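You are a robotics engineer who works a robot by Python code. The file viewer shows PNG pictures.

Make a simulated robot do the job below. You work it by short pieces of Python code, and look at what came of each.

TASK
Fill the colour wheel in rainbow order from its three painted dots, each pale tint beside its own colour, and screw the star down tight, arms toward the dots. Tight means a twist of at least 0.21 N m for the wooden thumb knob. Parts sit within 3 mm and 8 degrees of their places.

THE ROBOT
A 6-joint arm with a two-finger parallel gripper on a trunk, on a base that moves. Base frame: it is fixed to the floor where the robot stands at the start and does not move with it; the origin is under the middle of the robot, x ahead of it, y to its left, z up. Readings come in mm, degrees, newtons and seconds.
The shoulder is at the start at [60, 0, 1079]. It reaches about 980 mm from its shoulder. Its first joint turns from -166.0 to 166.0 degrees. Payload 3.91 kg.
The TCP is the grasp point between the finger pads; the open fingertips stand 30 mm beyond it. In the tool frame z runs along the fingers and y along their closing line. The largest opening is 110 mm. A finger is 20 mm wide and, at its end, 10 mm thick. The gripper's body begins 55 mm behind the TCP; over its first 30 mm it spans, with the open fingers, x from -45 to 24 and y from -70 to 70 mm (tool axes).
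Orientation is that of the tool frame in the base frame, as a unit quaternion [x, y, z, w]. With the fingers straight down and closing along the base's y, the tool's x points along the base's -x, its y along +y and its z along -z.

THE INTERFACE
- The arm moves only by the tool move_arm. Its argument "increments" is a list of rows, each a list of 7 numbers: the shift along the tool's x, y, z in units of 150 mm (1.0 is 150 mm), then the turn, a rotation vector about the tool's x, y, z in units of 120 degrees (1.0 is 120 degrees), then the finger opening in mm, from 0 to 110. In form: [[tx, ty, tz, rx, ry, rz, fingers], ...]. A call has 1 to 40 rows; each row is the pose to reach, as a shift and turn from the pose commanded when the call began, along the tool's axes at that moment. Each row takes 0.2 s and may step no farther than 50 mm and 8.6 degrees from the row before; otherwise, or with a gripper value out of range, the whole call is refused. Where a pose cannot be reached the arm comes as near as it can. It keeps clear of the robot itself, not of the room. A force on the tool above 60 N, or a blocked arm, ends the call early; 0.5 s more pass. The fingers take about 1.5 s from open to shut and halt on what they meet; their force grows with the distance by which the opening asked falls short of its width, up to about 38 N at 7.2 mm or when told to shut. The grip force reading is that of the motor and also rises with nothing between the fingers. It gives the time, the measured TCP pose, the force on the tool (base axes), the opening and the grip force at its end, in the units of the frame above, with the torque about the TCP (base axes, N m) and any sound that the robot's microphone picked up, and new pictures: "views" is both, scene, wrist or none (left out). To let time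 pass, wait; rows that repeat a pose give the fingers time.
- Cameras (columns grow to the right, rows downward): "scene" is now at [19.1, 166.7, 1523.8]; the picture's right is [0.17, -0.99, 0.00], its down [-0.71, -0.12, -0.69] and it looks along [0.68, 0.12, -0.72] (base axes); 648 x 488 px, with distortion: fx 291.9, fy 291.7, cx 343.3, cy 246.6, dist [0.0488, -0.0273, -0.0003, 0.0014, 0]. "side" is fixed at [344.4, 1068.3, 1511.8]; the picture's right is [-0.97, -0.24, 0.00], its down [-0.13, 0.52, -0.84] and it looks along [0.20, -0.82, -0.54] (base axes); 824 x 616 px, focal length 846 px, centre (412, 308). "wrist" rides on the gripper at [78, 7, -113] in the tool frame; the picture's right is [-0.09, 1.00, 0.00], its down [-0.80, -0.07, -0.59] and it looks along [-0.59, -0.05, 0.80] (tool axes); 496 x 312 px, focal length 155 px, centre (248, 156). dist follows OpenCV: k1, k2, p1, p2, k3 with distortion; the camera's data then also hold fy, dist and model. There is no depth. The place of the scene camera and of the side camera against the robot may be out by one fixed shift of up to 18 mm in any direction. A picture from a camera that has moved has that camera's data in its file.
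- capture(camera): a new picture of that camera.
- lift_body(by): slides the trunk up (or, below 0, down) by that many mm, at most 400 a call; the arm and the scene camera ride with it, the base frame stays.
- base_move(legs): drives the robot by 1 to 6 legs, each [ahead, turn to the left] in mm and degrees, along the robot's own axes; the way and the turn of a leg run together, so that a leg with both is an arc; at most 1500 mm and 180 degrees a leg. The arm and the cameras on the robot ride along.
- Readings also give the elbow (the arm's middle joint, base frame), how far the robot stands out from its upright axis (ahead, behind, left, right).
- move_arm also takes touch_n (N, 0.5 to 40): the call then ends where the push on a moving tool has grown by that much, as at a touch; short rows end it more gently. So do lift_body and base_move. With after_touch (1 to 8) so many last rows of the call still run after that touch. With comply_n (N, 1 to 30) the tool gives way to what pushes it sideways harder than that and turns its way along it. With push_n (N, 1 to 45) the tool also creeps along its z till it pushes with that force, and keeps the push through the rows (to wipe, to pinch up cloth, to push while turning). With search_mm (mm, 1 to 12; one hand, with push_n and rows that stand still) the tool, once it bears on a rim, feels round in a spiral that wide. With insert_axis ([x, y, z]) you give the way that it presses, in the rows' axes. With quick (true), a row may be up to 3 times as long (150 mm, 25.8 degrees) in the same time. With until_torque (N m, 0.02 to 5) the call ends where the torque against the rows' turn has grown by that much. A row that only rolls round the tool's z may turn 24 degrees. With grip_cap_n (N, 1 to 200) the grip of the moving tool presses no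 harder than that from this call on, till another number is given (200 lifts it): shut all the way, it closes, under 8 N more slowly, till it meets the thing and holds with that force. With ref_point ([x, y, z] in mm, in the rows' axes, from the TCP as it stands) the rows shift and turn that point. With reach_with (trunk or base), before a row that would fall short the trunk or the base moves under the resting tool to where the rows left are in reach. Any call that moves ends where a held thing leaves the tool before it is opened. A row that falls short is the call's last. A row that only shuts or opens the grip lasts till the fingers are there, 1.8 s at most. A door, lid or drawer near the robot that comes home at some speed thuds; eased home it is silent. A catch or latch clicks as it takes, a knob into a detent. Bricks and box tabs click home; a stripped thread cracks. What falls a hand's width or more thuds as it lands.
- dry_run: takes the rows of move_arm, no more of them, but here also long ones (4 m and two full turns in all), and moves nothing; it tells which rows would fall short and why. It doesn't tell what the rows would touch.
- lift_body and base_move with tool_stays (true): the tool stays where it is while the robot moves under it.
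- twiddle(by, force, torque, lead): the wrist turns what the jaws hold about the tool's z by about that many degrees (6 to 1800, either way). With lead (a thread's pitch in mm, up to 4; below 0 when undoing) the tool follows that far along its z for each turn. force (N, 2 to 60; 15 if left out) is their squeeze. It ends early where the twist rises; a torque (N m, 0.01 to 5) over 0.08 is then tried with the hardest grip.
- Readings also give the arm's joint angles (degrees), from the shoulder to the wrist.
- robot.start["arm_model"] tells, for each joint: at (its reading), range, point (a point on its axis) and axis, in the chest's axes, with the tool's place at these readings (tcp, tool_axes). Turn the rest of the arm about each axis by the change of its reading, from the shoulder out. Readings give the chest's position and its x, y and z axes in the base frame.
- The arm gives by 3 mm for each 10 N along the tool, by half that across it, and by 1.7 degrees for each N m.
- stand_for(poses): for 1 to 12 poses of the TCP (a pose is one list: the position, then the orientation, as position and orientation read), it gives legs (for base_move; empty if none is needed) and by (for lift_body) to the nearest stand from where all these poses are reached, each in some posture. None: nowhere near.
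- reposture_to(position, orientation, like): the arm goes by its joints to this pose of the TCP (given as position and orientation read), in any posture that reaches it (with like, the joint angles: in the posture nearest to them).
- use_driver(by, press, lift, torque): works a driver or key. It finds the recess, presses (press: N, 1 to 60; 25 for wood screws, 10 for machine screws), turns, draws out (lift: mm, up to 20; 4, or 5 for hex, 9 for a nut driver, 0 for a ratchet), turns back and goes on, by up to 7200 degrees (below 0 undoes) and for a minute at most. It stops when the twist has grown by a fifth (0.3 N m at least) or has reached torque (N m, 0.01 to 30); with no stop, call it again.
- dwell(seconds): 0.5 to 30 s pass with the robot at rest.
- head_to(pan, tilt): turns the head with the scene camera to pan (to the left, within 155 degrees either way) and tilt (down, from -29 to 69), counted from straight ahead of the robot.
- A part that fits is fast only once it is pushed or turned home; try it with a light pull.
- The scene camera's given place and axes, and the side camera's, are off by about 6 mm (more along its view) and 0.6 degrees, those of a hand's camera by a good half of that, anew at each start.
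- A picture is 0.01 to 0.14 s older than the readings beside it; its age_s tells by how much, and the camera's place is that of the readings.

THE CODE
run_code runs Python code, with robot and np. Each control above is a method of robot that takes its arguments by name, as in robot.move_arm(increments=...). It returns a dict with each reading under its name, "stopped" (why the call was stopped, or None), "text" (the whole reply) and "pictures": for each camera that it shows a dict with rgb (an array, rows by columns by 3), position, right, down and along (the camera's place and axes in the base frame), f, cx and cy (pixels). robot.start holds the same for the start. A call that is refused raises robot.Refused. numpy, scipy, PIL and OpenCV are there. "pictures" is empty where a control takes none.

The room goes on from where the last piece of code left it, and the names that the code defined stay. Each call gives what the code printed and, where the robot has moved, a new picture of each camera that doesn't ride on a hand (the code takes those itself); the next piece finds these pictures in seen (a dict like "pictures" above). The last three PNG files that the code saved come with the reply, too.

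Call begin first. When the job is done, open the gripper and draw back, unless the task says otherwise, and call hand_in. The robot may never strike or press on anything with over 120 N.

Request:
begin()

```text
The code runs in /workdir/runs/start0.
t: 0.0
position: [464.9, -169.6, 1183.5]
orientation: [0.001, 1.0, -0.001, 0.0]
contact_force: [0.7, 0.3, -0.8]
ft_torque: [0.01, -0.04, -0.01]
grip_width: 110.0
gripper_force: 0.0
joint angles: [22.7, 5.6, 0.0, 103.3, 0.0, 71.1, -22.7]
elbow: [130.4, -29.8, 1473.3]
trunk travel left (down, up): [-504.0, 106.0]
robot x, y, heading: [-0.1, 2.5, -0.1]
stands out: [516.0, 260.0, 263.0, 263.0]
chest position: [-0.8, -0.8, 1078.1]
chest axes: [[1.0, 0.0, -0.0001], [0.0, 1.0, 0.0], [0.0001, 0.0, 1.0]]
head pan, tilt: [9.9, 46.2]
at 0 s; pictures: scene, side
```

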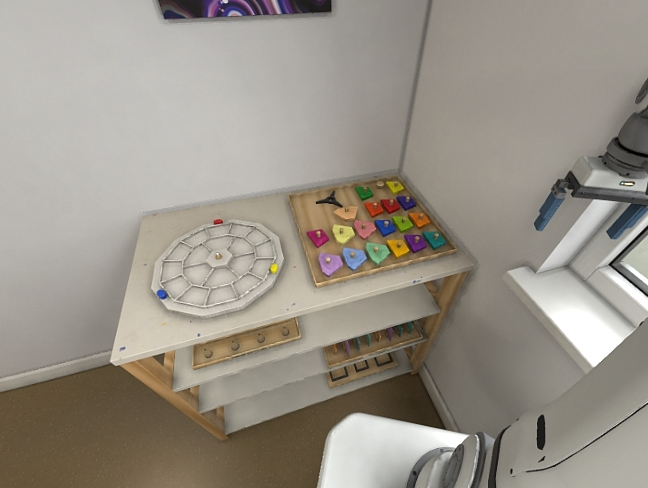

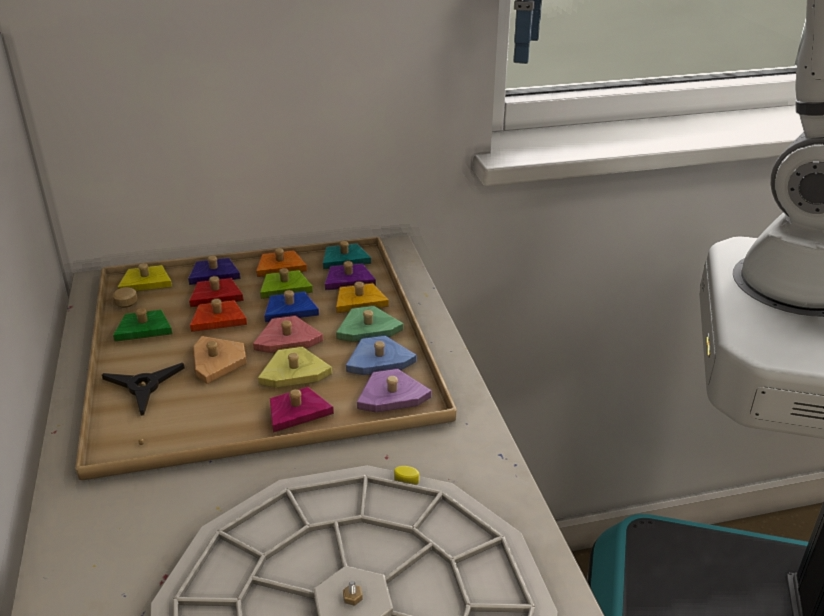

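```python
import pprint, os
s=robot.start
for k,v in s.items():
    if k!='pictures': print(k, ':', v)
for k,p in s['pictures'].items():
    print(k,{a:(b if a!='rgb' else b.shape) for a,b in p.items()})
from PIL import Image
im=Image.fromarray(s['pictures']['scene']['rgb']).crop((100,160,490,380)).resize((1560,880),Image.LANCZOS); im.save('a.png')
im=Image.fromarray(s['pictures']['side']['rgb']).crop((50,220,570,616)).resize((1560,1188),Image.LANCZOS); im.save('b.png')
print(os.listdir('.'))
```

```text
stopped : None
text : t: 0.0
position: [464.9, -169.6, 1183.5]
orientation: [0.001, 1.0, -0.001, 0.0]
contact_force: [0.7, 0.3, -0.8]
ft_torque: [0.01, -0.04, -0.01]
grip_width: 110.0
gripper_force: 0.0
joint angles: [22.7, 5.6, 0.0, 103.3, 0.0, 71.1, -22.7]
elbow: [130.4, -29.8, 1473.3]
trunk travel left (down, up): [-504.0, 106.0]
robot x, y, heading: [-0.1, 2.5, -0.1]
stands out: [516.0, 260.0, 263.0, 263.0]
chest position: [-0.8, -0.8, 1078.1]
chest axes: [[1.0, 0.0, -0.0001], [0.0, 1.0, 0.0], [0.0001, 0.0, 1.0]]
head pan, tilt: [9.9, 46.2]
t : 0.0
position : [464.9, -169.6, 1183.5]
orientation : [0.001, 1.0, -0.001, 0.0]
contact_force : [0.7, 0.3, -0.8]
ft_torque : [0.01, -0.04, -0.01]
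grip_width : 110.0
gripper_force : 0.0
joint angles : [22.7, 5.6, 0.0, 103.3, 0.0, 71.1, -22.7]
elbow : [130.4, -29.8, 1473.3]
trunk travel left (down, up) : [-504.0, 106.0]
robot x, y, heading : [-0.1, 2.5, -0.1]
stands out : [516.0, 260.0, 263.0, 263.0]
chest position : [-0.8, -0.8, 1078.1]
chest axes : [[1.0, 0.0, -0.0001], [0.0, 1.0, 0.0], [0.0001, 0.0, 1.0]]
head pan, tilt : [9.9, 46.2]
arm_model : {'at': [22.67, 5.62, 0.0, 103.27, 0.0, 71.12, -22.68], 'range': [[-164.0, 164.0], [-84.0, 118.0], [0.0, 0.0], [2.0, 147.0], [-164.0, 164.0], [-115.0, 115.0], [-172.0, 172.0]], 'point': [[59.9, 0.0, -159.8], [59.9, 0.0, 0.2], [70.7, -4.5, 119.6], [130.7, -29.6, 394.5], [245.4, -77.5, 392.0], [465.0, -169.3, 310.6], [465.0, -169.3, 240.6]], 'axis': [[0.0001, 0.0, -1.0], [0.3855, 0.9227, 0.0], [0.0, 0.0, 0.0], [0.3855, 0.9227, 0.0], [0.8731, -0.3647, -0.3236], [0.3855, 0.9227, 0.0], [0.0, 0.0, -1.0]], 'slides': [False, False, False, False, False, False, False], 'tcp': [465.0, -169.3, 105.6], 'tool_axes': [[-1.0, -0.0001, 0.0], [-0.0001, 1.0, 0.0], [0.0, 0.0, -1.0]]}
scene {'position': array([  19.1,  166.7, 1523.8]), 'right': array([ 0.1718, -0.9851,  0.    ]), 'down': array([-0.7107, -0.1239, -0.6925]), 'along': array([ 0.6822,  0.119 , -0.7214]), 'f': 291.9, 'cx': 343.3, 'cy': 246.6, 'fy': 291.7, 'dist': array([ 0.0488, -0.0273, -0.0003,  0.0014,  0.    ]), 'model': 'radial', 'age_s': 0.125, 'rgb': (488, 648, 3)}
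wrist {'position': array([ 386.4, -162.7, 1296.2]), 'right': array([8.650e-02, 9.962e-01, 2.000e-04]), 'down': array([ 0.8014, -0.0697,  0.5941]), 'along': array([ 0.5919, -0.0512, -0.8044]), 'f': 155.1, 'cx': 248.0, 'cy': 156.0, 'age_s': 0.128, 'rgb': (312, 496, 3)}
side {'position': array([ 344.4, 1068.3, 1511.8]), 'right': array([-0.9703, -0.2418,  0.    ]), 'down': array([-0.13 ,  0.522, -0.843]), 'along': array([ 0.2038, -0.818 , -0.5379]), 'f': 846.2, 'cx': 412.0, 'cy': 308.0, 'age_s': 0.121, 'rgb': (616, 824, 3)}
['now.json', '.link', '.new', 'a.png', '.mark', '.shown', 'printed.txt', 'pics', 'b.png']
at 0 s; pictures: a.png, b.png
```

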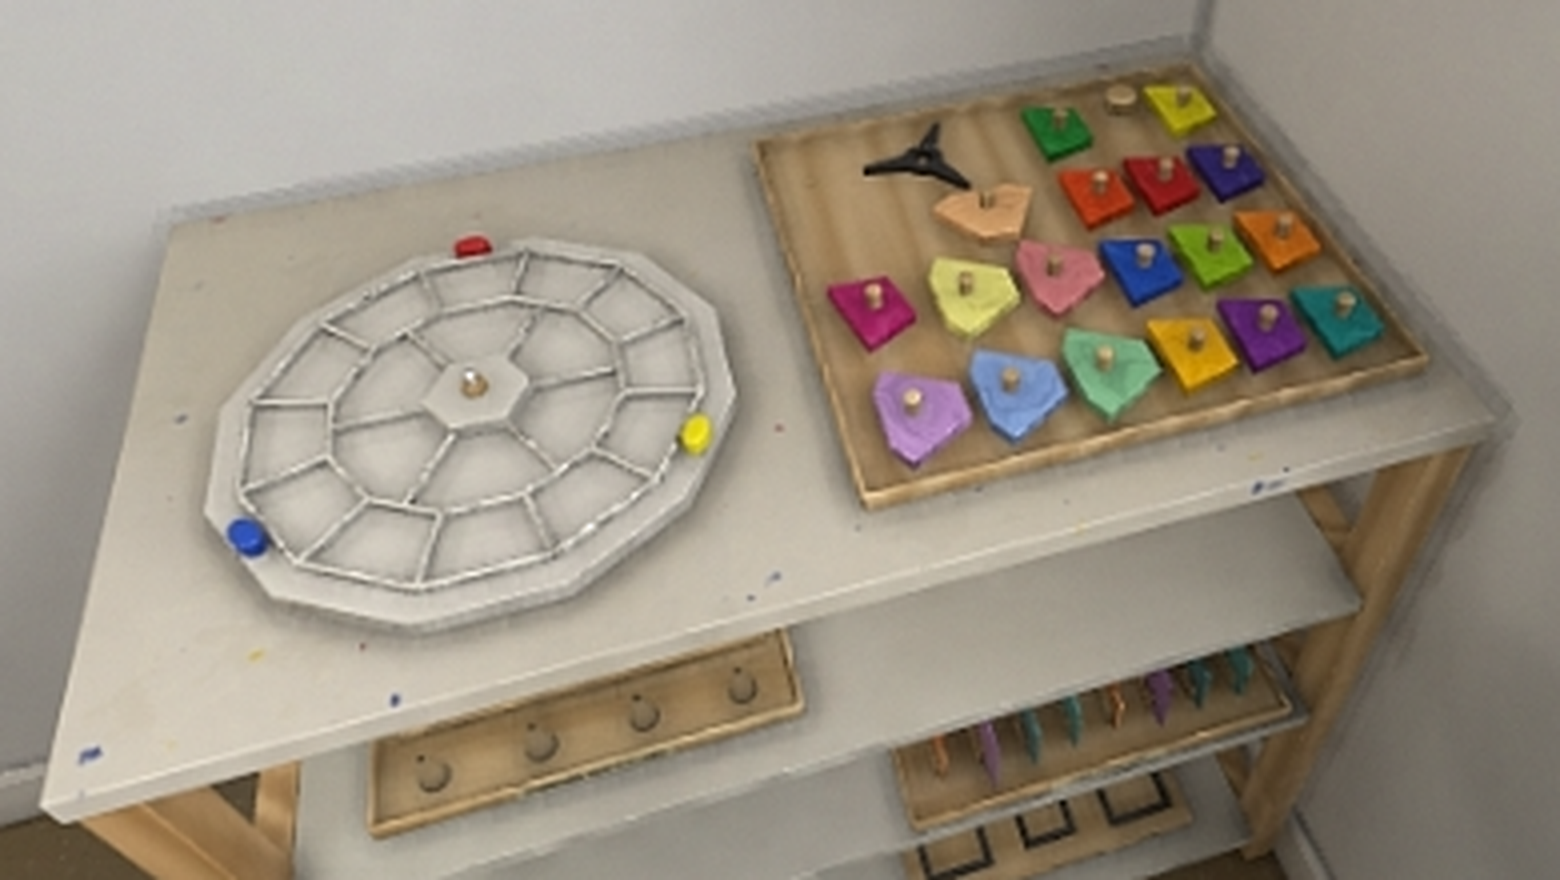

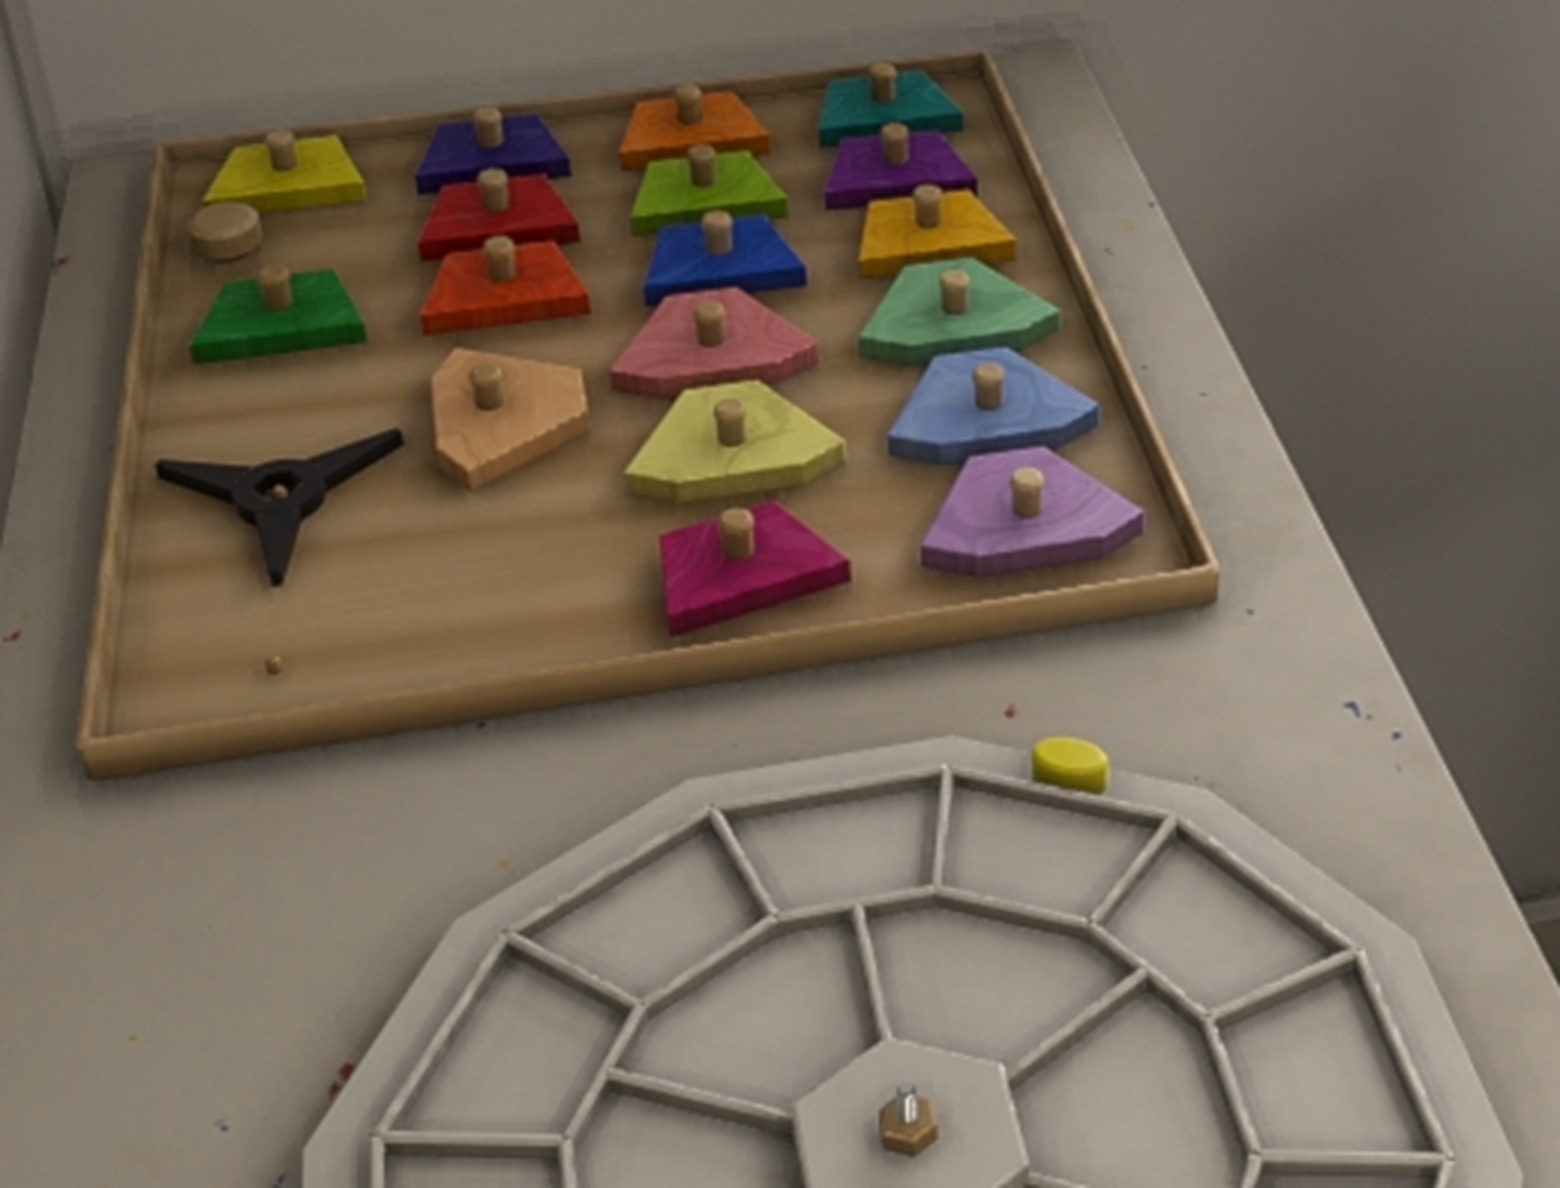

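```python
import cv2
from scipy.spatial.transform import Rotation as Rot
np.set_printoptions(precision=2,suppress=True,linewidth=160)
def ray(p,u,v):
    fy=p.get('fy',p['f'])
    if 'dist' in p:
        K=np.array([[p['f'],0,p['cx']],[0,fy,p['cy']],[0,0,1]])
        x,y=cv2.undistortPoints(np.array([[[u,v]]],float),K,np.array(p['dist'],float))[0,0]
    else:
        x=(u-p['cx'])/p['f']; y=(v-p['cy'])/fy
    d=x*np.array(p['right'])+y*np.array(p['down'])+np.array(p['along'])
    return np.array(p['position'],float),d/np.linalg.norm(d)
def onz(p,u,v,z):
    o,d=ray(p,u,v); return o+d*(z-o[2])/d[2]
def proj(p,P):
    P=np.atleast_2d(P)-p['position']
    x=P@p['right']/(P@p['along']); y=P@p['down']/(P@p['along'])
    if 'dist' in p:
        k1,k2,p1,p2,k3=p['dist']; r2=x*x+y*y; c=1+k1*r2+k2*r2**2+k3*r2**3
        x,y=x*c+2*p1*x*y+p2*(r2+2*x*x), y*c+p1*(r2+2*y*y)+2*p2*x*y
    return np.stack([x*p['f']+p['cx'],y*p.get('fy',p['f'])+p['cy']],1)
def tri(rays):
    A=np.zeros((3,3));b=np.zeros(3)
    for o,d in rays:
        M=np.eye(3)-np.outer(d,d);A+=M;b+=M@o
    P=np.linalg.solve(A,b)
    return P,[float(np.linalg.norm(np.cross(P-o,d))) for o,d in rays]
S=s['pictures']['scene'];D=s['pictures']['side']
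pairs={'screw':((470,375),(905,1090)),'ydot':((696,430),(1070,757)),'knob':((1121,94),(226,222)),'star':((922,160),(278,485)),'lilac':((912,397),(1027,478)),'yellow':((1184,93),(281,137)),'teal':((1346,298),(883,70)),'magenta':((874,290),(737,518)),'trayFL':((866,497),(1213,568)),'trayBL':((757,143),(83,745))}
for k,(a,b) in pairs.items():
    print(k,tri([ray(S,100+a[0]/4-.5,160+a[1]/4-.5),ray(D,50+b[0]/3-.5,220+b[1]/3-.5)]))
Image.fromarray(s['pictures']['wrist']['rgb']).resize((992,624)).save('a.png')
```

```text
screw (array([509.67, 609.82, 918.93]), [3.8126624229756496, 3.8126624229755706])
ydot (array([502.9 , 446.61, 899.73]), [3.456377043434119, 3.4563770434340495])
knob (array([972.73, 192.1 , 893.02]), [3.2272271136072375, 3.2272271136070323])
star (array([853.5 , 359.42, 884.96]), [4.861458469192091, 4.861458469192051])
lilac (array([556.24, 304.36, 903.61]), [4.215909948113649, 4.215909948113824])
yellow (array([973.46, 133.58, 903.25]), [5.890158294393451, 5.89015829439324])
teal (array([714.44,  -2.79, 903.38]), [5.076434438566656, 5.076434438566555])
magenta (array([657.82, 356.42, 904.61]), [3.6023605008136754, 3.6023605008135697])
trayFL (array([477.8 , 319.86, 886.19]), [4.467765063384234, 4.46776506338441])
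trayBL (array([845.9 , 511.58, 887.02]), [2.609329957105167, 2.6093299571051873])
at 0 s; pictures: a.png
```

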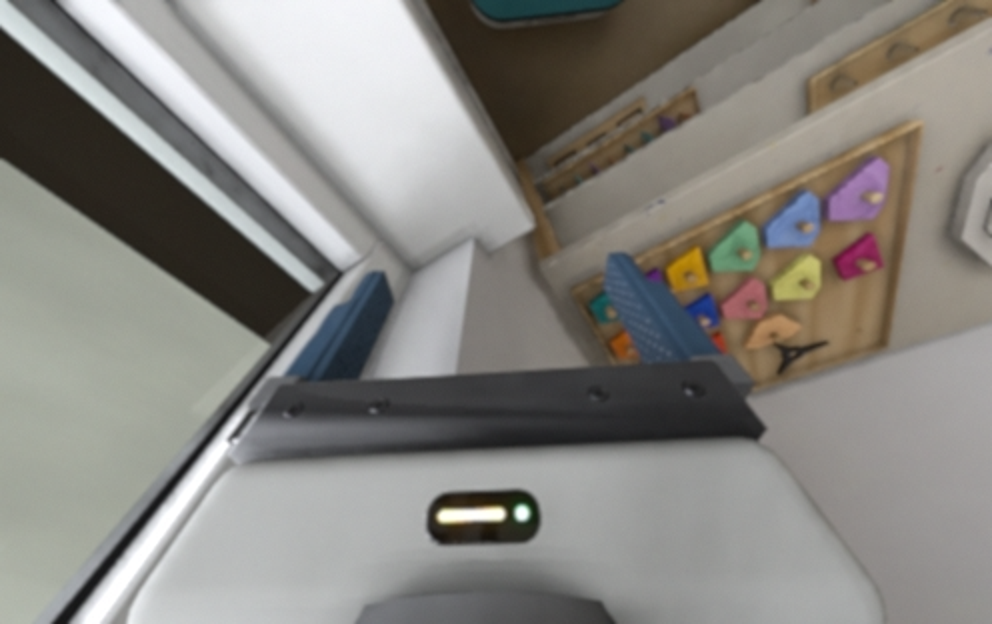

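```python
for k,a in {'FL':(42,803),'BL':(172,225),'FR':(1490,420),'BR':(1195,55),'tFR':(1425,355),'tBR':(1190,65),'red':(472,245),'blue':(248,535)}.items():
    print(k,onz(S,100+a[0]/4-.5,160+a[1]/4-.5,872 if k[0] in 'FB' else 890))
print('floor corner',onz(S,421,368,0),onz(S,455,432,0),onz(S,0,392,0),onz(S,110,366,0),onz(S,225,440,0))
print('sill',tri([ray(S,503,273),ray(D,474,156)]))
r=robot.head_to(pan=-40,tilt=55); Image.fromarray(r['pictures']['scene']['rgb']).save('a.png'); A1=r['pictures']['scene']
r=robot.head_to(pan=80,tilt=60); Image.fromarray(r['pictures']['scene']['rgb']).save('b.png'); A2=r['pictures']['scene']
r=robot.head_to(pan=30,tilt=55); A3=r['pictures']['scene']
print(r['text'])
```

```text
FL [201.05 725.32 872.  ]
BL [661.13 969.84 872.  ]
FR [ 628.57 -105.16  872.  ]
BR [1079.85  125.84  872.  ]
tFR [669.07 -58.86 890.  ]
tBR [1031.94  130.93  890.  ]
red [663.1  696.07 890.  ]
blue [373.31 704.85 890.  ]
floor corner [ 677.07 -122.7     0.  ] [ 419.56 -266.04    0.  ] [ 200.91 1902.65    0.  ] [ 417.87 1451.47    0.  ] [214.67 727.21   0.  ]
sill (array([ 531.06, -132.91,  993.98]), [23.26280682050936, 23.26280682050953])
t: 5.6
position: [464.9, -169.7, 1183.5]
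orientation: [0.001, 1.0, -0.001, 0.0]
contact_force: [-0.6, -0.3, -0.7]
ft_torque: [0.01, 0.01, 0.02]
grip_width: 110.0
gripper_force: 0.1
joint angles: [22.7, 5.6, 0.0, 103.3, 0.0, 71.1, -22.7]
elbow: [130.4, -29.8, 1473.3]
trunk travel left (down, up): [-504.0, 106.0]
robot x, y, heading: [-0.1, 2.5, -0.1]
stands out: [516.0, 260.0, 275.0, 263.0]
chest position: [-0.8, -0.8, 1078.1]
chest axes: [[1.0, 0.0, -0.0001], [0.0, 1.0, 0.0], [0.0001, 0.0, 1.0]]
head pan, tilt: [30.0, 55.1]
at 6 s; pictures: scene, side, a.png, b.png
```

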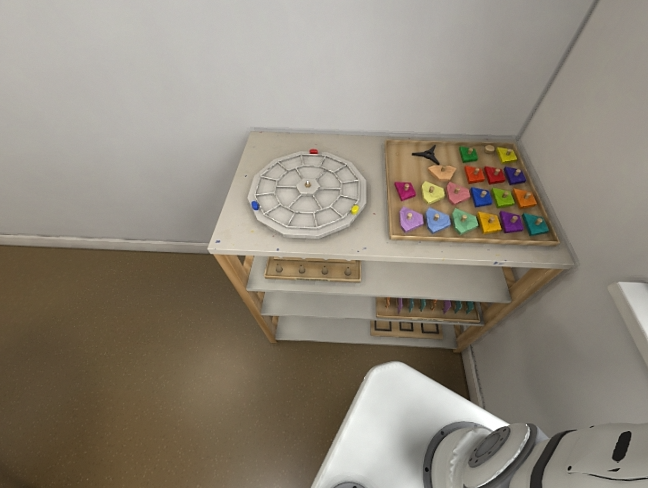

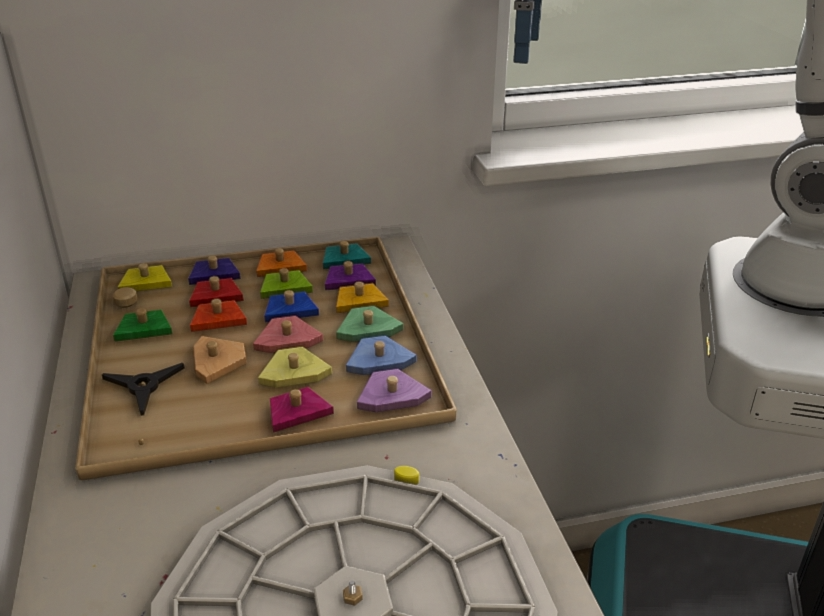

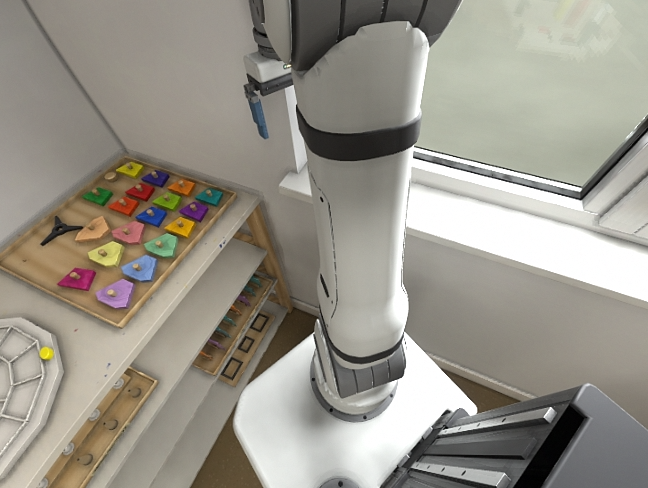

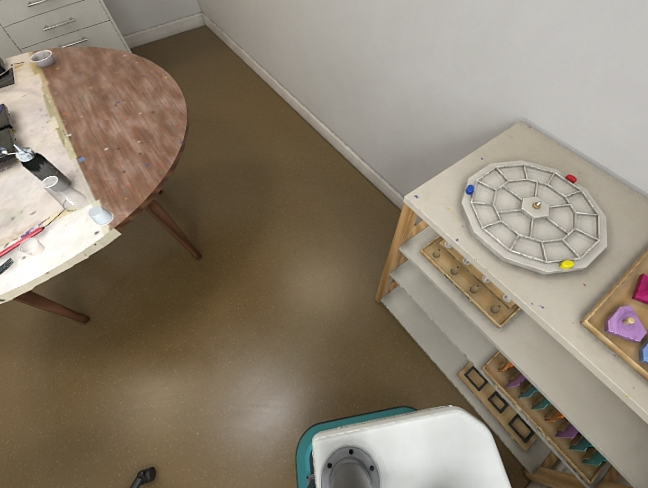

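```python
r=robot.base_move(legs=[[0,27.3],[170,0]])
print(r['text'])
r=robot.head_to(pan=0,tilt=55); A4=r['pictures']['scene']
print({a:(b if a!='rgb' else b.shape) for a,b in A4.items()})
```

```text
t: 9.1
position: [640.6, 143.2, 1183.7]
orientation: [-0.238, 0.971, -0.001, 0.0]
contact_force: [0.0, 0.3, 0.1]
ft_torque: [0.05, -0.01, 0.01]
grip_width: 110.0
gripper_force: 0.1
joint angles: [22.7, 5.6, 0.0, 103.3, 0.0, 71.1, -22.7]
elbow: [280.7, 111.7, 1468.5]
trunk travel left (down, up): [-504.0, 106.0]
robot x, y, heading: [151.4, 75.9, 27.6]
stands out: [516.0, 260.0, 275.0, 263.0]
chest position: [150.5, 77.5, 1078.4]
chest axes: [[0.886, 0.4636, 0.0004], [-0.4636, 0.886, 0.0], [-0.0003, -0.0002, 1.0]]
head pan, tilt: [30.0, 55.1]
{'position': array([  88.9,  214.6, 1509.5]), 'right': array([ 0.46, -0.89,  0.  ]), 'down': array([-0.73, -0.38, -0.57]), 'along': array([ 0.51,  0.27, -0.82]), 'f': 291.9, 'cx': 343.3, 'cy': 246.6, 'fy': 291.7, 'dist': array([ 0.05, -0.03, -0.  ,  0.  ,  0.  ]), 'model': 'radial', 'age_s': 0.112, 'rgb': (488, 648, 3)}
at 10 s; pictures: scene, side
```

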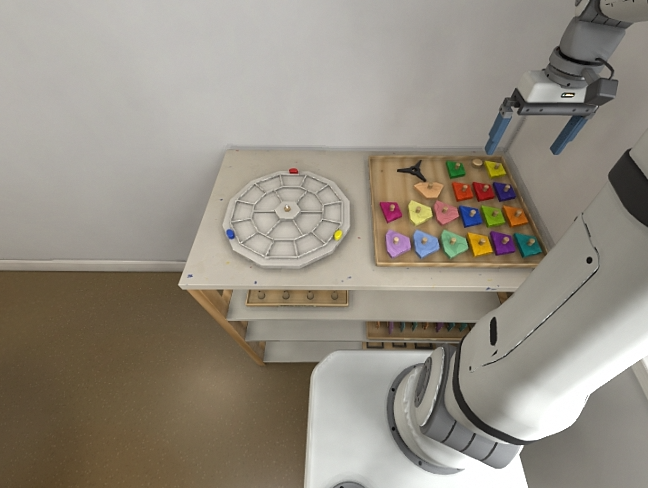

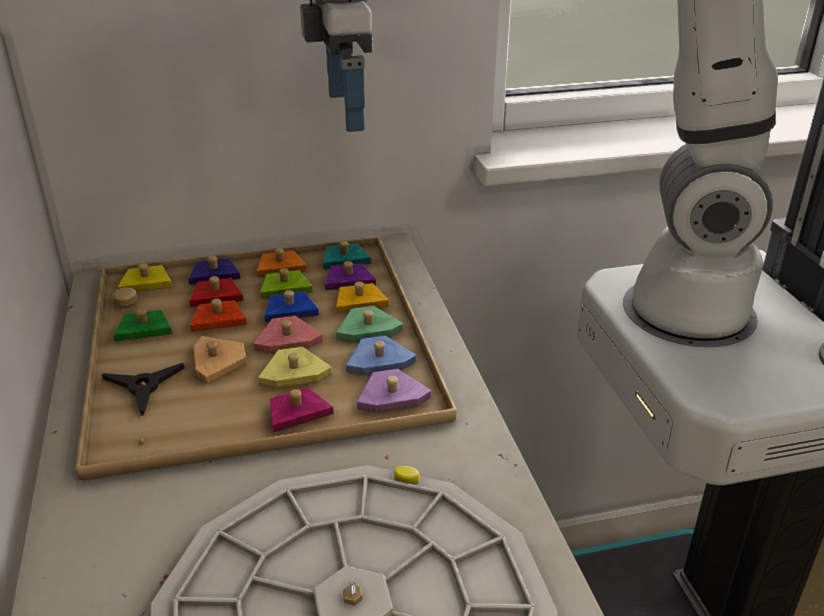

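```python
H=27.5
nv=np.array([np.cos(np.radians(H)),np.sin(np.radians(H)),0]); lv=np.array([-nv[1],nv[0],0])
def W(n,l,z): return n*nv+l*lv+np.array([0,0,z])
def NL(P): return np.array([np.dot(P,nv),np.dot(P,lv),P[2]])
def Rd(psi,tilt=0):
    return Rot.from_euler('z',psi,degrees=True)*Rot.from_euler('y',tilt,degrees=True)*Rot.from_quat([0,1,0,0])
last=r
def pose(r=None):
    r=r or last
    return np.array(r['position'],float),Rot.from_quat(r['orientation'])
def yaw(R):
    x=-R.as_matrix()[:,0]; return np.degrees(np.arctan2(x[1],x[0]))
def row(P0,R0,P,R,g):
    return list(R0.inv().apply(P-P0)/150)+list((R0.inv()*R).as_rotvec(degrees=True)/120)+[g]
P0,R0=pose()
for nm,P in {'yellow':[973,134,915],'teal':[714,-3,915],'wheelfar':[600,720,915],'lilac':[556,304,915],'ydot':[503,447,915]}.items():
    for psi in (H,):
        d=robot.dry_run(increments=[row(P0,R0,np.array(P,float)+[0,0,100],Rd(psi),110),row(P0,R0,np.array(P,float),Rd(psi),110)])
        print(nm,psi,d['text'])
print(robot.stand_for(poses=[[973,134,915]+list(Rd(H).as_quat()),[973,134,1015]+list(Rd(H).as_quat()),[600,720,915]+list(Rd(H).as_quat())]))
for k,a in {'FL':(179,286),'F2':(510,288),'BL':(227,150),'BR':(503,153)}.items(): print(k,NL(onz(A4,*a,872)))
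print(last.keys())
```

```text
yellow 27.5 would fall short: row 1, 2 (row 1: the arm is stretched; short by 11.0 mm and 0.0 degrees; another posture of the arm reaches the last pose; with reach_with the robot looks for a place from which the rows are in reach)
teal 27.5 every row is in reach
wheelfar 27.5 every row is in reach
lilac 27.5 every row is in reach
ydot 27.5 every row is in reach
{'stopped': None, 'text': 'legs: None\nby: None', 'legs': None, 'by': None, 'pictures': {}}
FL [506.1  546.13 872.  ]
F2 [ 503.03 -248.19  872.  ]
BL [1024.98  549.35  872.  ]
BR [1007.93 -384.81  872.  ]
dict_keys(['stopped', 'text', 't', 'position', 'orientation', 'contact_force', 'ft_torque', 'grip_width', 'gripper_force', 'joint angles', 'elbow', 'trunk travel left (down, up)', 'robot x, y, heading', 'stands out', 'chest position', 'chest axes', 'head pan, tilt', 'pictures'])
at 10 s; pictures: scene, side
```

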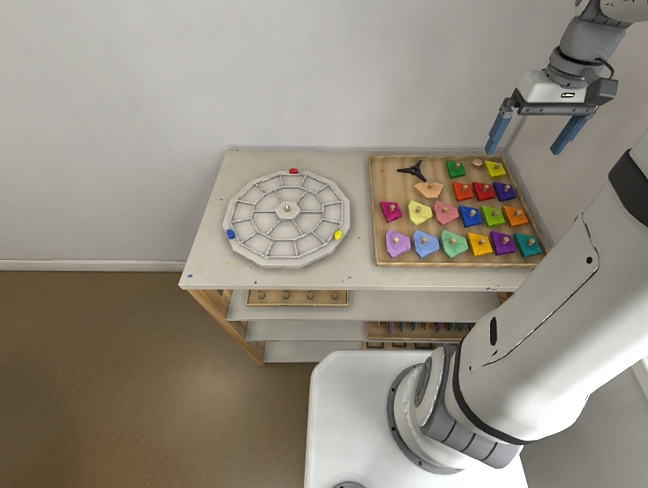

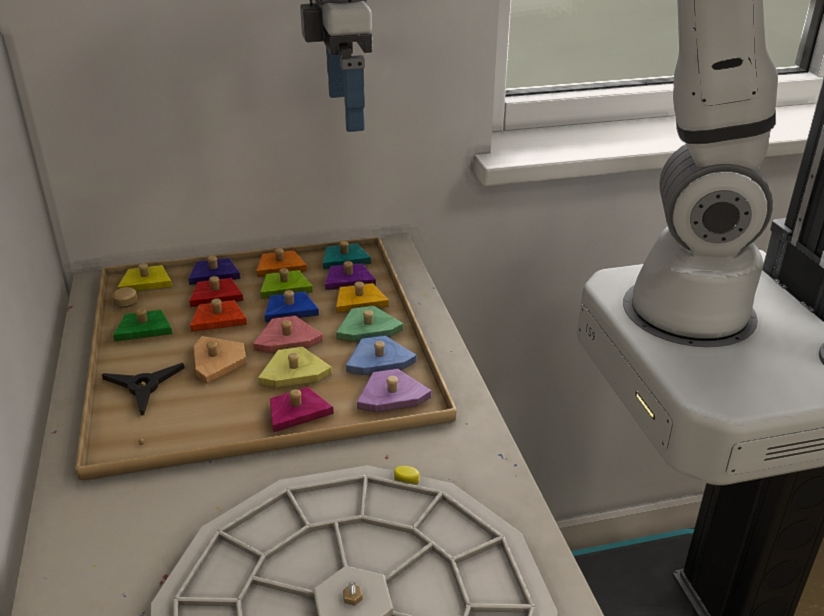

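```python
r=robot.lift_body(by=50)
r=robot.base_move(legs=[[35,0]]); last=r
print(r['text'])
P0,R0=pose()
for nm,P in {'yellow':[973,134,915],'wheelfar':[600,720,915]}.items():
    d=robot.dry_run(increments=[row(P0,R0,np.array(P,float)+[0,0,100],Rd(H),110),row(P0,R0,np.array(P,float),Rd(H),110)])
    print(nm,d['text'])
```

```text
t: 12.8
position: [672.1, 159.2, 1233.7]
orientation: [-0.238, 0.971, -0.001, 0.0]
contact_force: [0.6, 0.2, 0.5]
ft_torque: [-0.02, 0.02, 0.0]
grip_width: 110.0
gripper_force: 0.0
joint angles: [22.7, 5.5, 0.0, 103.2, 0.0, 71.3, -22.7]
elbow: [313.3, 128.0, 1522.4]
trunk travel left (down, up): [-553.0, 57.0]
robot x, y, heading: [181.0, 94.7, 27.8]
stands out: [517.0, 260.0, 263.0, 263.0]
chest position: [181.9, 94.4, 1126.6]
chest axes: [[0.886, 0.4637, -0.0008], [-0.4637, 0.886, 0.0], [0.0007, 0.0004, 1.0]]
head pan, tilt: [0.0, 55.1]
yellow every row is in reach
wheelfar every row is in reach
at 13 s; pictures: scene, side
```

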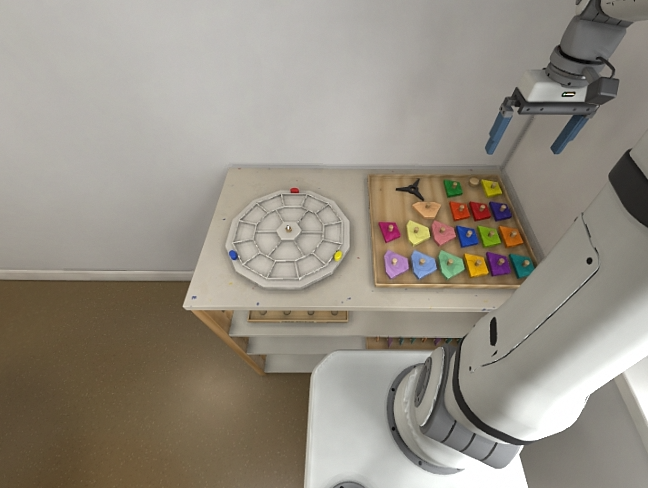

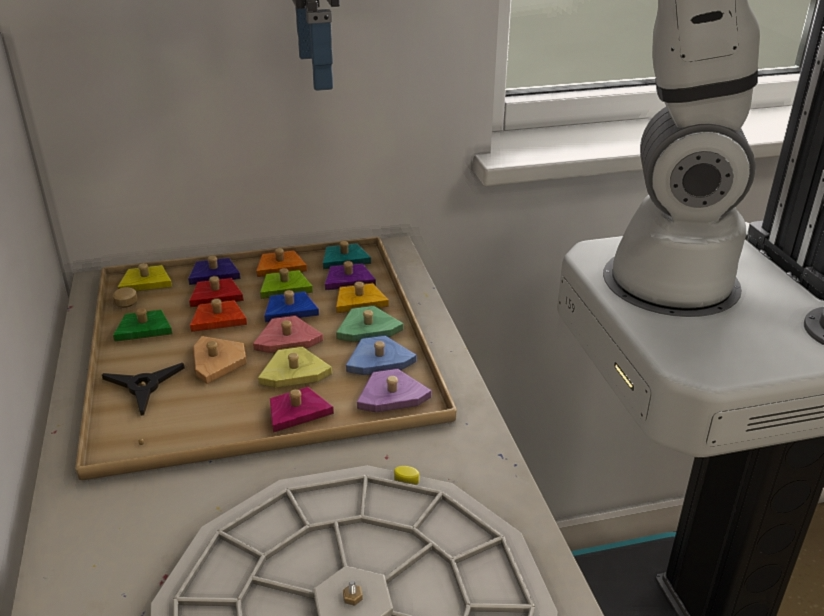

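```python
import pickle
G=110
def path_rows(P0,R0,way,g,step=40,astep=8):
    rows=[];Pa,Ra=P0,R0
    for (P,R) in way:
        rv=(Ra.inv()*R).as_rotvec(degrees=True)
        n=int(max(1,np.ceil(np.linalg.norm(P-Pa)/step),np.ceil(np.linalg.norm(rv)/astep)))
        for i in range(1,n+1):
            f=i/n
            rows.append(row(P0,R0,Pa+(P-Pa)*f,Ra*Rot.from_rotvec(rv*f,degrees=True),g))
        Pa,Ra=P,R
    return rows
CMD=[None,None]
def sync():
    CMD[0],CMD[1]=pose()
sync()
def mv(way,g=None,step=40,astep=8,hold=0,**kw):
    "way: list of (P,R); relative to tracked command pose"
    global last,G
    if g is not None: G=g
    rows=path_rows(CMD[0],CMD[1],way,G,step,astep)
    rows+= [rows[-1]]*hold
    assert len(rows)<=40,len(rows)
    last=robot.move_arm(increments=rows,**kw)
    if last['stopped'] : 
        print('STOPPED',last['stopped']); sync()
    else:
        CMD[0],CMD[1]=np.array(way[-1][0],float),way[-1][1]
    return last
def go(P,psi,tilt=0,**kw): return mv([(np.array(P,float),Rd(psi,tilt))],**kw)
def st(r=None):
    r=r or last
    P,R=pose(r); print('t',r['t'],'P',P,'yaw %.2f'%yaw(R),'z',R.as_matrix()[:,2]*57.3,'err',P-CMD[0],'F',r['contact_force'],'T',r['ft_torque'],'w',r['grip_width'],'gf',r['gripper_force'],'J',r['joint angles'])
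def cap(cam='wrist'):
    r=robot.capture(camera=cam); return r['pictures'][cam]
def save(p,fn='a.png',k=3,box=None):
    im=Image.fromarray(p['rgb'] if isinstance(p,dict) else p)
    if box: im=im.crop(box)
    im.resize((int(im.width*k),int(im.height*k)),Image.BICUBIC).save(fn)
C=np.array([510,610,0.])
go(C+[0,0,1060]+40*nv,H); st(); print(last['text'])
rr=robot.capture(camera='wrist'); print(rr['text']); p=rr['pictures']['wrist']; print({a:b for a,b in p.items() if a!='rgb'})
save(p)
```

```text
t 15.8 P [ 542.7  628.8 1059.7] yaw 27.54 z [  0.05  -0.22 -57.3 ] err [-2.78  0.33 -0.3 ] F [-0.3, 0.2, 0.0] T [0.02, -0.02, -0.01] w 110.0 gf 0.1 J [-31.1, 35.3, 0.0, 87.2, -0.1, 57.7, 31.2]
t: 15.8
position: [542.7, 628.8, 1059.7]
orientation: [-0.238, 0.971, -0.002, 0.0]
contact_force: [-0.3, 0.2, 0.0]
ft_torque: [0.02, -0.02, -0.01]
grip_width: 110.0
gripper_force: 0.1
joint angles: [-31.1, 35.3, 0.0, 87.2, -0.1, 57.7, 31.2]
elbow: [371.5, 343.3, 1430.9]
joints allow a turn about the tool's z of: [140.0, -200.0]
trunk travel left (down, up): [-553.0, 57.0]
robot x, y, heading: [180.7, 94.6, 27.8]
stands out: [626.0, 260.0, 377.0, 263.0]
chest position: [182.3, 92.4, 1126.6]
chest axes: [[0.886, 0.4636, 0.0], [-0.4636, 0.886, 0.0003], [0.0001, -0.0003, 1.0]]
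head pan, tilt: [0.0, 55.1]
taken
{'position': array([ 468.2,  598.5, 1174.6]), 'right': array([-0.38,  0.92, -0.  ]), 'down': array([0.74, 0.31, 0.59]), 'along': array([ 0.55,  0.23, -0.8 ]), 'f': 155.1, 'cx': 248.0, 'cy': 156.0, 'age_s': 0.11}
at 16 s; pictures: scene, side, a.png
```

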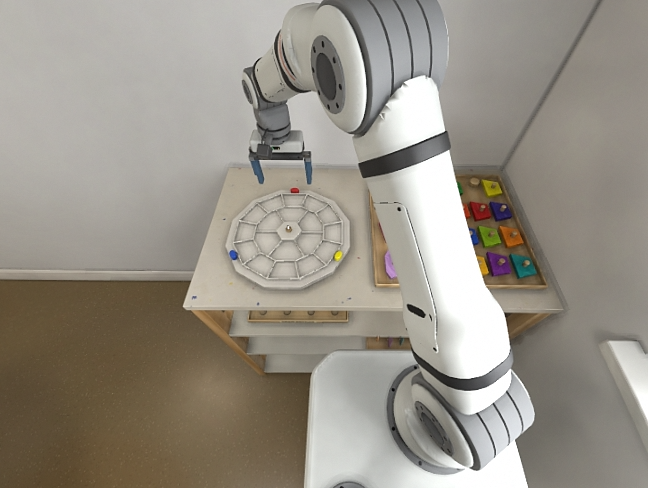

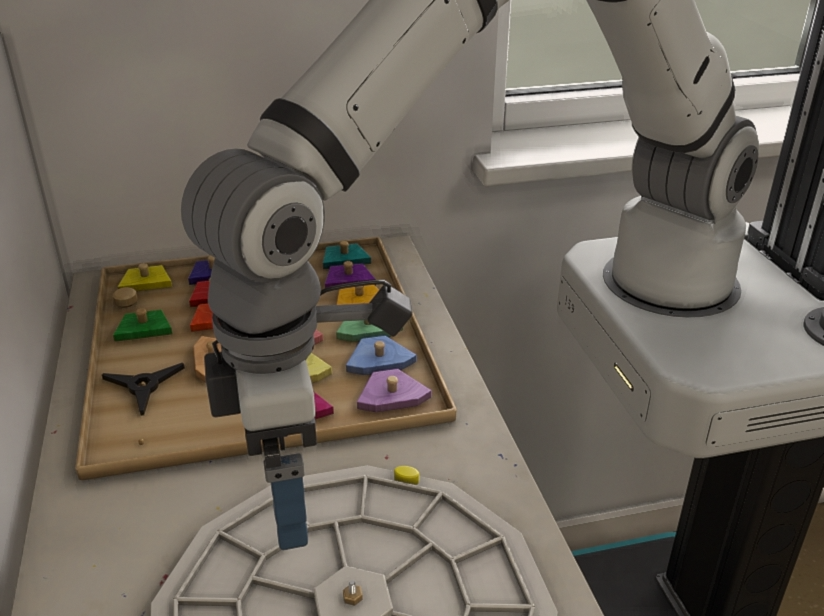

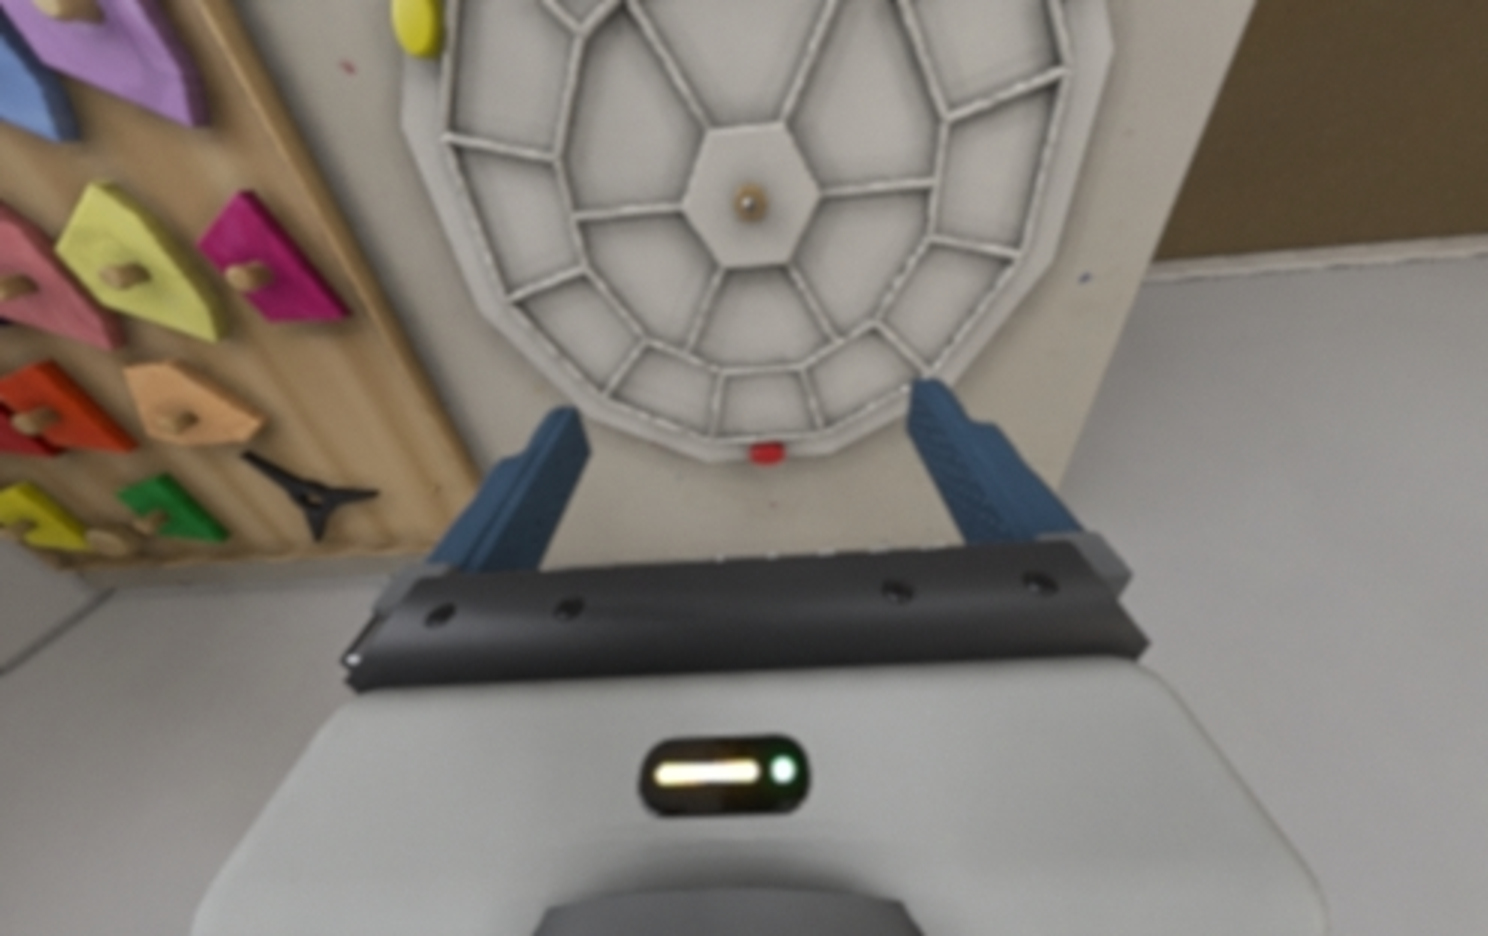

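```python
def camrel(p,r):
    P,R=pose(r); Rc=np.stack([p['right'],p['down'],p['along']],1)
    return R.inv().apply(p['position']-P), R.as_matrix().T@Rc
print(camrel(s['pictures']['wrist'],s))
for i in range(3):
    last=robot.dwell(seconds=0.5); st(); p=cap(); print(p['position'],camrel(p,last)[0],last['chest position'])
for i in range(2):
    rr=mv([(CMD[0],CMD[1])],views='wrist'); st(); p=rr['pictures']['wrist'];print(p['position'],camrel(p,last)[0],last['chest position'])
print(open('now.json').read()[:600]); print(os.listdir('pics'))
```

```text
(array([  78.51,    6.52, -112.71]), array([[-0.08, -0.8 , -0.59],
       [ 1.  , -0.07, -0.05],
       [-0.  , -0.59,  0.8 ]]))
t 16.3 P [ 543.1  628.5 1059.6] yaw 27.54 z [  0.03  -0.11 -57.3 ] err [-2.38  0.03 -0.4 ] F [0.3, -0.2, -0.3] T [-0.02, -0.04, 0.03] w 110.0 gf 0.0 J [-31.0, 35.2, 0.0, 87.4, 0.0, 57.5, 31.0]
[ 469.3  599.3 1172.8] [  78.99    8.02 -113.18] [182.4, 92.9, 1126.5]
t 16.8 P [ 543.1  628.5 1059.6] yaw 27.54 z [  0.03  -0.11 -57.3 ] err [-2.38  0.03 -0.4 ] F [-0.6, 0.4, -1.5] T [0.01, 0.03, -0.02] w 110.0 gf 0.1 J [-31.0, 35.2, 0.0, 87.4, 0.0, 57.5, 31.0]
[ 469.4  599.2 1172.9] [  78.95    7.88 -113.28] [182.4, 92.9, 1126.5]
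t 17.3 P [ 543.1  628.5 1059.6] yaw 27.54 z [  0.03  -0.11 -57.3 ] err [-2.38  0.03 -0.4 ] F [-0.1, 0.0, -0.2] T [0.0, -0.03, 0.02] w 110.0 gf 0.0 J [-31.0, 35.2, 0.0, 87.4, 0.0, 57.5, 31.0]
[ 469.4  599.2 1172.9] [  78.95    7.88 -113.28] [182.4, 92.8, 1126.5]
t 17.5 P [ 543.1  628.5 1059.6] yaw 27.54 z [  0.03  -0.11 -57.3 ] err [-2.38  0.03 -0.4 ] F [-0.5, 0.2, -0.6] T [-0.04, 0.05, 0.0] w 110.0 gf 0.1 J [-31.0, 35.2, 0.0, 87.4, 0.0, 57.5, 31.0]
[ 469.4  599.2 1172.9] [  78.95    7.88 -113.28] [182.4, 92.8, 1126.5]
t 17.8 P [ 543.1  628.5 1059.6] yaw 27.54 z [  0.03  -0.11 -57.3 ] err [-2.38  0.03 -0.4 ] F [0.2, 0.0, 0.1] T [0.04, 0.03, -0.02] w 110.0 gf 0.1 J [-31.0, 35.2, 0.0, 87.4, 0.0, 57.5, 31.0]
[ 469.4  599.2 1172.9] [  78.95    7.88 -113.28] [182.4, 92.8, 1126.5]
{"scene": "pics/023_scene", "side": "pics/023_side"}
['001_scene.png', '015_scene.json', '020_scene.png', '029_wrist.png', '023_scene.png', '000_scene.png', '017_scene.json', '005_side.png', '006_scene.png', '002_scene.png', '007_scene.png', '015_side.png', '008_side.json', '020_scene.json', '015_side.json', '000_wrist.json', '000_scene.json', '020_side.png', '029_wrist.json', '025_wrist.json', '020_side.json', '005_side.json', '001_side.png', '001_side.json', '005_scene.png', '027_wrist.json', '005_scene.json', '003_scene.json', '022_wrist.json', '023_side.json', '003_scene.png', '000_wrist.png', '017_scene.png', '031_wrist.png', '015_scene.png', '025_wrist.png', '027_wrist.png', '023_scene.json', '006_scene.json', '030_wrist.json', '007_scene.json', '022_wrist.png', '008_scene.png', '031_wrist.json', '004_scene.json', '023_side.png', '002_scene.json', '000_side.json', '004_scene.png', '030_wrist.png', '008_side.png', '008_scene.json', '001_scene.json', '000_side.png']
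at 18 s; pictures: scene, side
```

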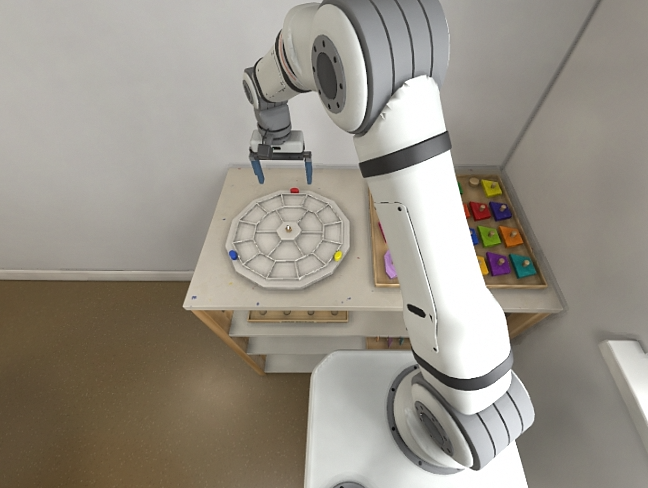

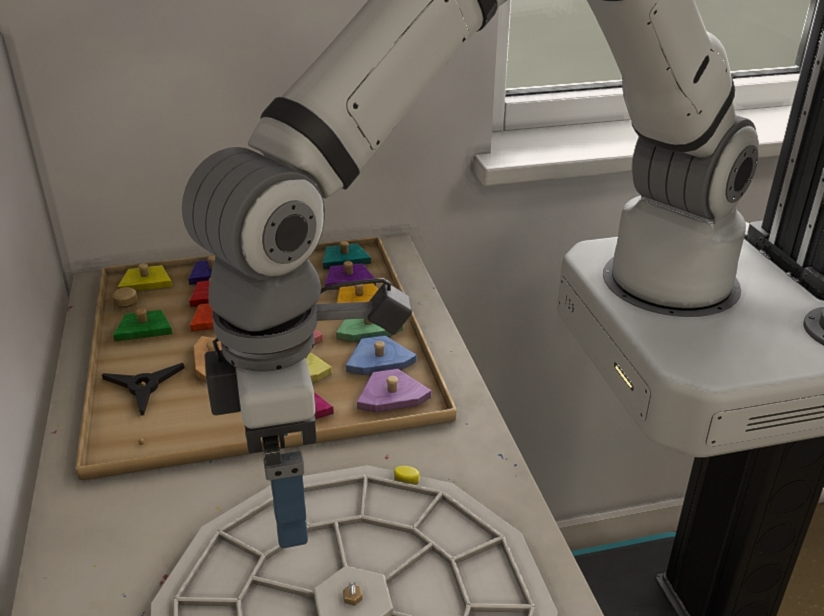

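```python
VIEWS=[]
def look(tag=''):
    global last
    last=robot.dwell(seconds=0.6); p=cap()
    P,R=pose()
    v=dict(p=p,P=P,R=R,cmdP=CMD[0].copy(),cmdR=CMD[1],tag=tag,J=last['joint angles'],g=last['grip_width'],chest=last['chest position'])
    VIEWS.append(v); return v
def u(a): return np.array([np.cos(np.radians(a)),np.sin(np.radians(a)),0])
look('wheel')
for dpsi,z,off in [(0,1000,0),(-60,1040,0),(-120,1000,10),(-60,980,40),(0,1060,-30),(60,1000,0),(120,1040,0),(180,1000,10),(180,1060,-20),(90,980,40)]:
    go(C+[0,0,z]+off*u(H+dpsi),H+dpsi); v=look('wheel')
    a,b=camrel(v['p'],last)
    print(dpsi,'err',v['P']-CMD[0],'rot',(CMD[1].inv()*v['R']).as_rotvec(degrees=True),'cam',a,Rot.from_matrix(b).as_rotvec(degrees=True),v['J'])
def sheet(vs,fn,cols=3,k=1):
    ims=[v['p']['rgb'] if isinstance(v,dict) else v for v in vs]
    while len(ims)%cols: ims.append(np.zeros_like(ims[0]))
    save(np.vstack([np.hstack(ims[i:i+cols]) for i in range(0,len(ims),cols)]),fn,k)
sheet(VIEWS,'a.png')
```

```text
0 err [-2.1  1.3  2.4] rot [ 0.11  0.03 -0.04] cam [  79.27    7.26 -112.48] [-27.7  -30.    91.47] [-33.2, 35.7, 0.0, 97.0, 0.0, 47.2, 33.2]
-60 err [-1.5  0.4  1.7] rot [ 0.    0.   -0.09] cam [  78.57    6.03 -113.2 ] [-27.61 -30.19  91.62] [-33.1, 32.3, 0.0, 95.8, 0.0, 51.9, 93.2]
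-120 err [-1.36 -0.31  0.6 ] rot [-0.08  0.08 -0.07] cam [  79.9     6.38 -111.28] [-27.54 -30.21  91.5 ] [-32.7, 34.6, 0.0, 99.3, 0.0, 46.0, 152.7]
-60 err [-1.04  1.29  1.2 ] rot [0.03 0.11 0.13] cam [  79.91    6.27 -111.95] [-27.64 -30.2   91.44] [-29.0, 37.4, 0.0, 97.8, 0.1, 44.8, 89.2]
0 err [-1.29 -1.15  0.9 ] rot [-0.11 -0.03 -0.16] cam [  77.9     7.88 -113.02] [-27.48 -30.24  91.54] [-34.8, 27.8, 0.0, 100.2, 0.1, 52.0, 34.8]
60 err [-0.3  0.7  1.4] rot [0.   0.   0.09] cam [  79.75    8.1  -112.8 ] [-27.62 -30.06  91.51] [-33.0, 35.7, 0.0, 97.2, -0.1, 47.2, -26.7]
120 err [-0.5 -0.1  0.8] rot [-0.    0.   -0.09] cam [  77.15    7.52 -113.1 ] [-27.65 -30.13  91.34] [-33.1, 32.4, 0.0, 95.8, 0.0, 51.8, -86.9]
180 err [-1.43  0.62  1.4 ] rot [ 0.14 -0.08  0.21] cam [  77.89    5.91 -112.93] [-27.71 -30.21  91.43] [-33.6, 34.7, 0.0, 98.9, 0.4, 46.5, -146.4]
180 err [-1.74  0.67  0.6 ] rot [ 0.03 -0.11  0.21] cam [  79.49    6.64 -112.76] [-27.58 -30.32  91.49] [-31.9, 33.2, 0.0, 90.7, 0.3, 56.2, -147.9]
90 err [-2.13  1.52  0.1 ] rot [-0.06 -0.1  -0.08] cam [  79.22    8.99 -112.43] [-27.55 -30.29  91.56] [-36.4, 40.0, 0.0, 92.7, 0.1, 47.2, -53.6]
at 43 s; pictures: scene, side, a.png
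```

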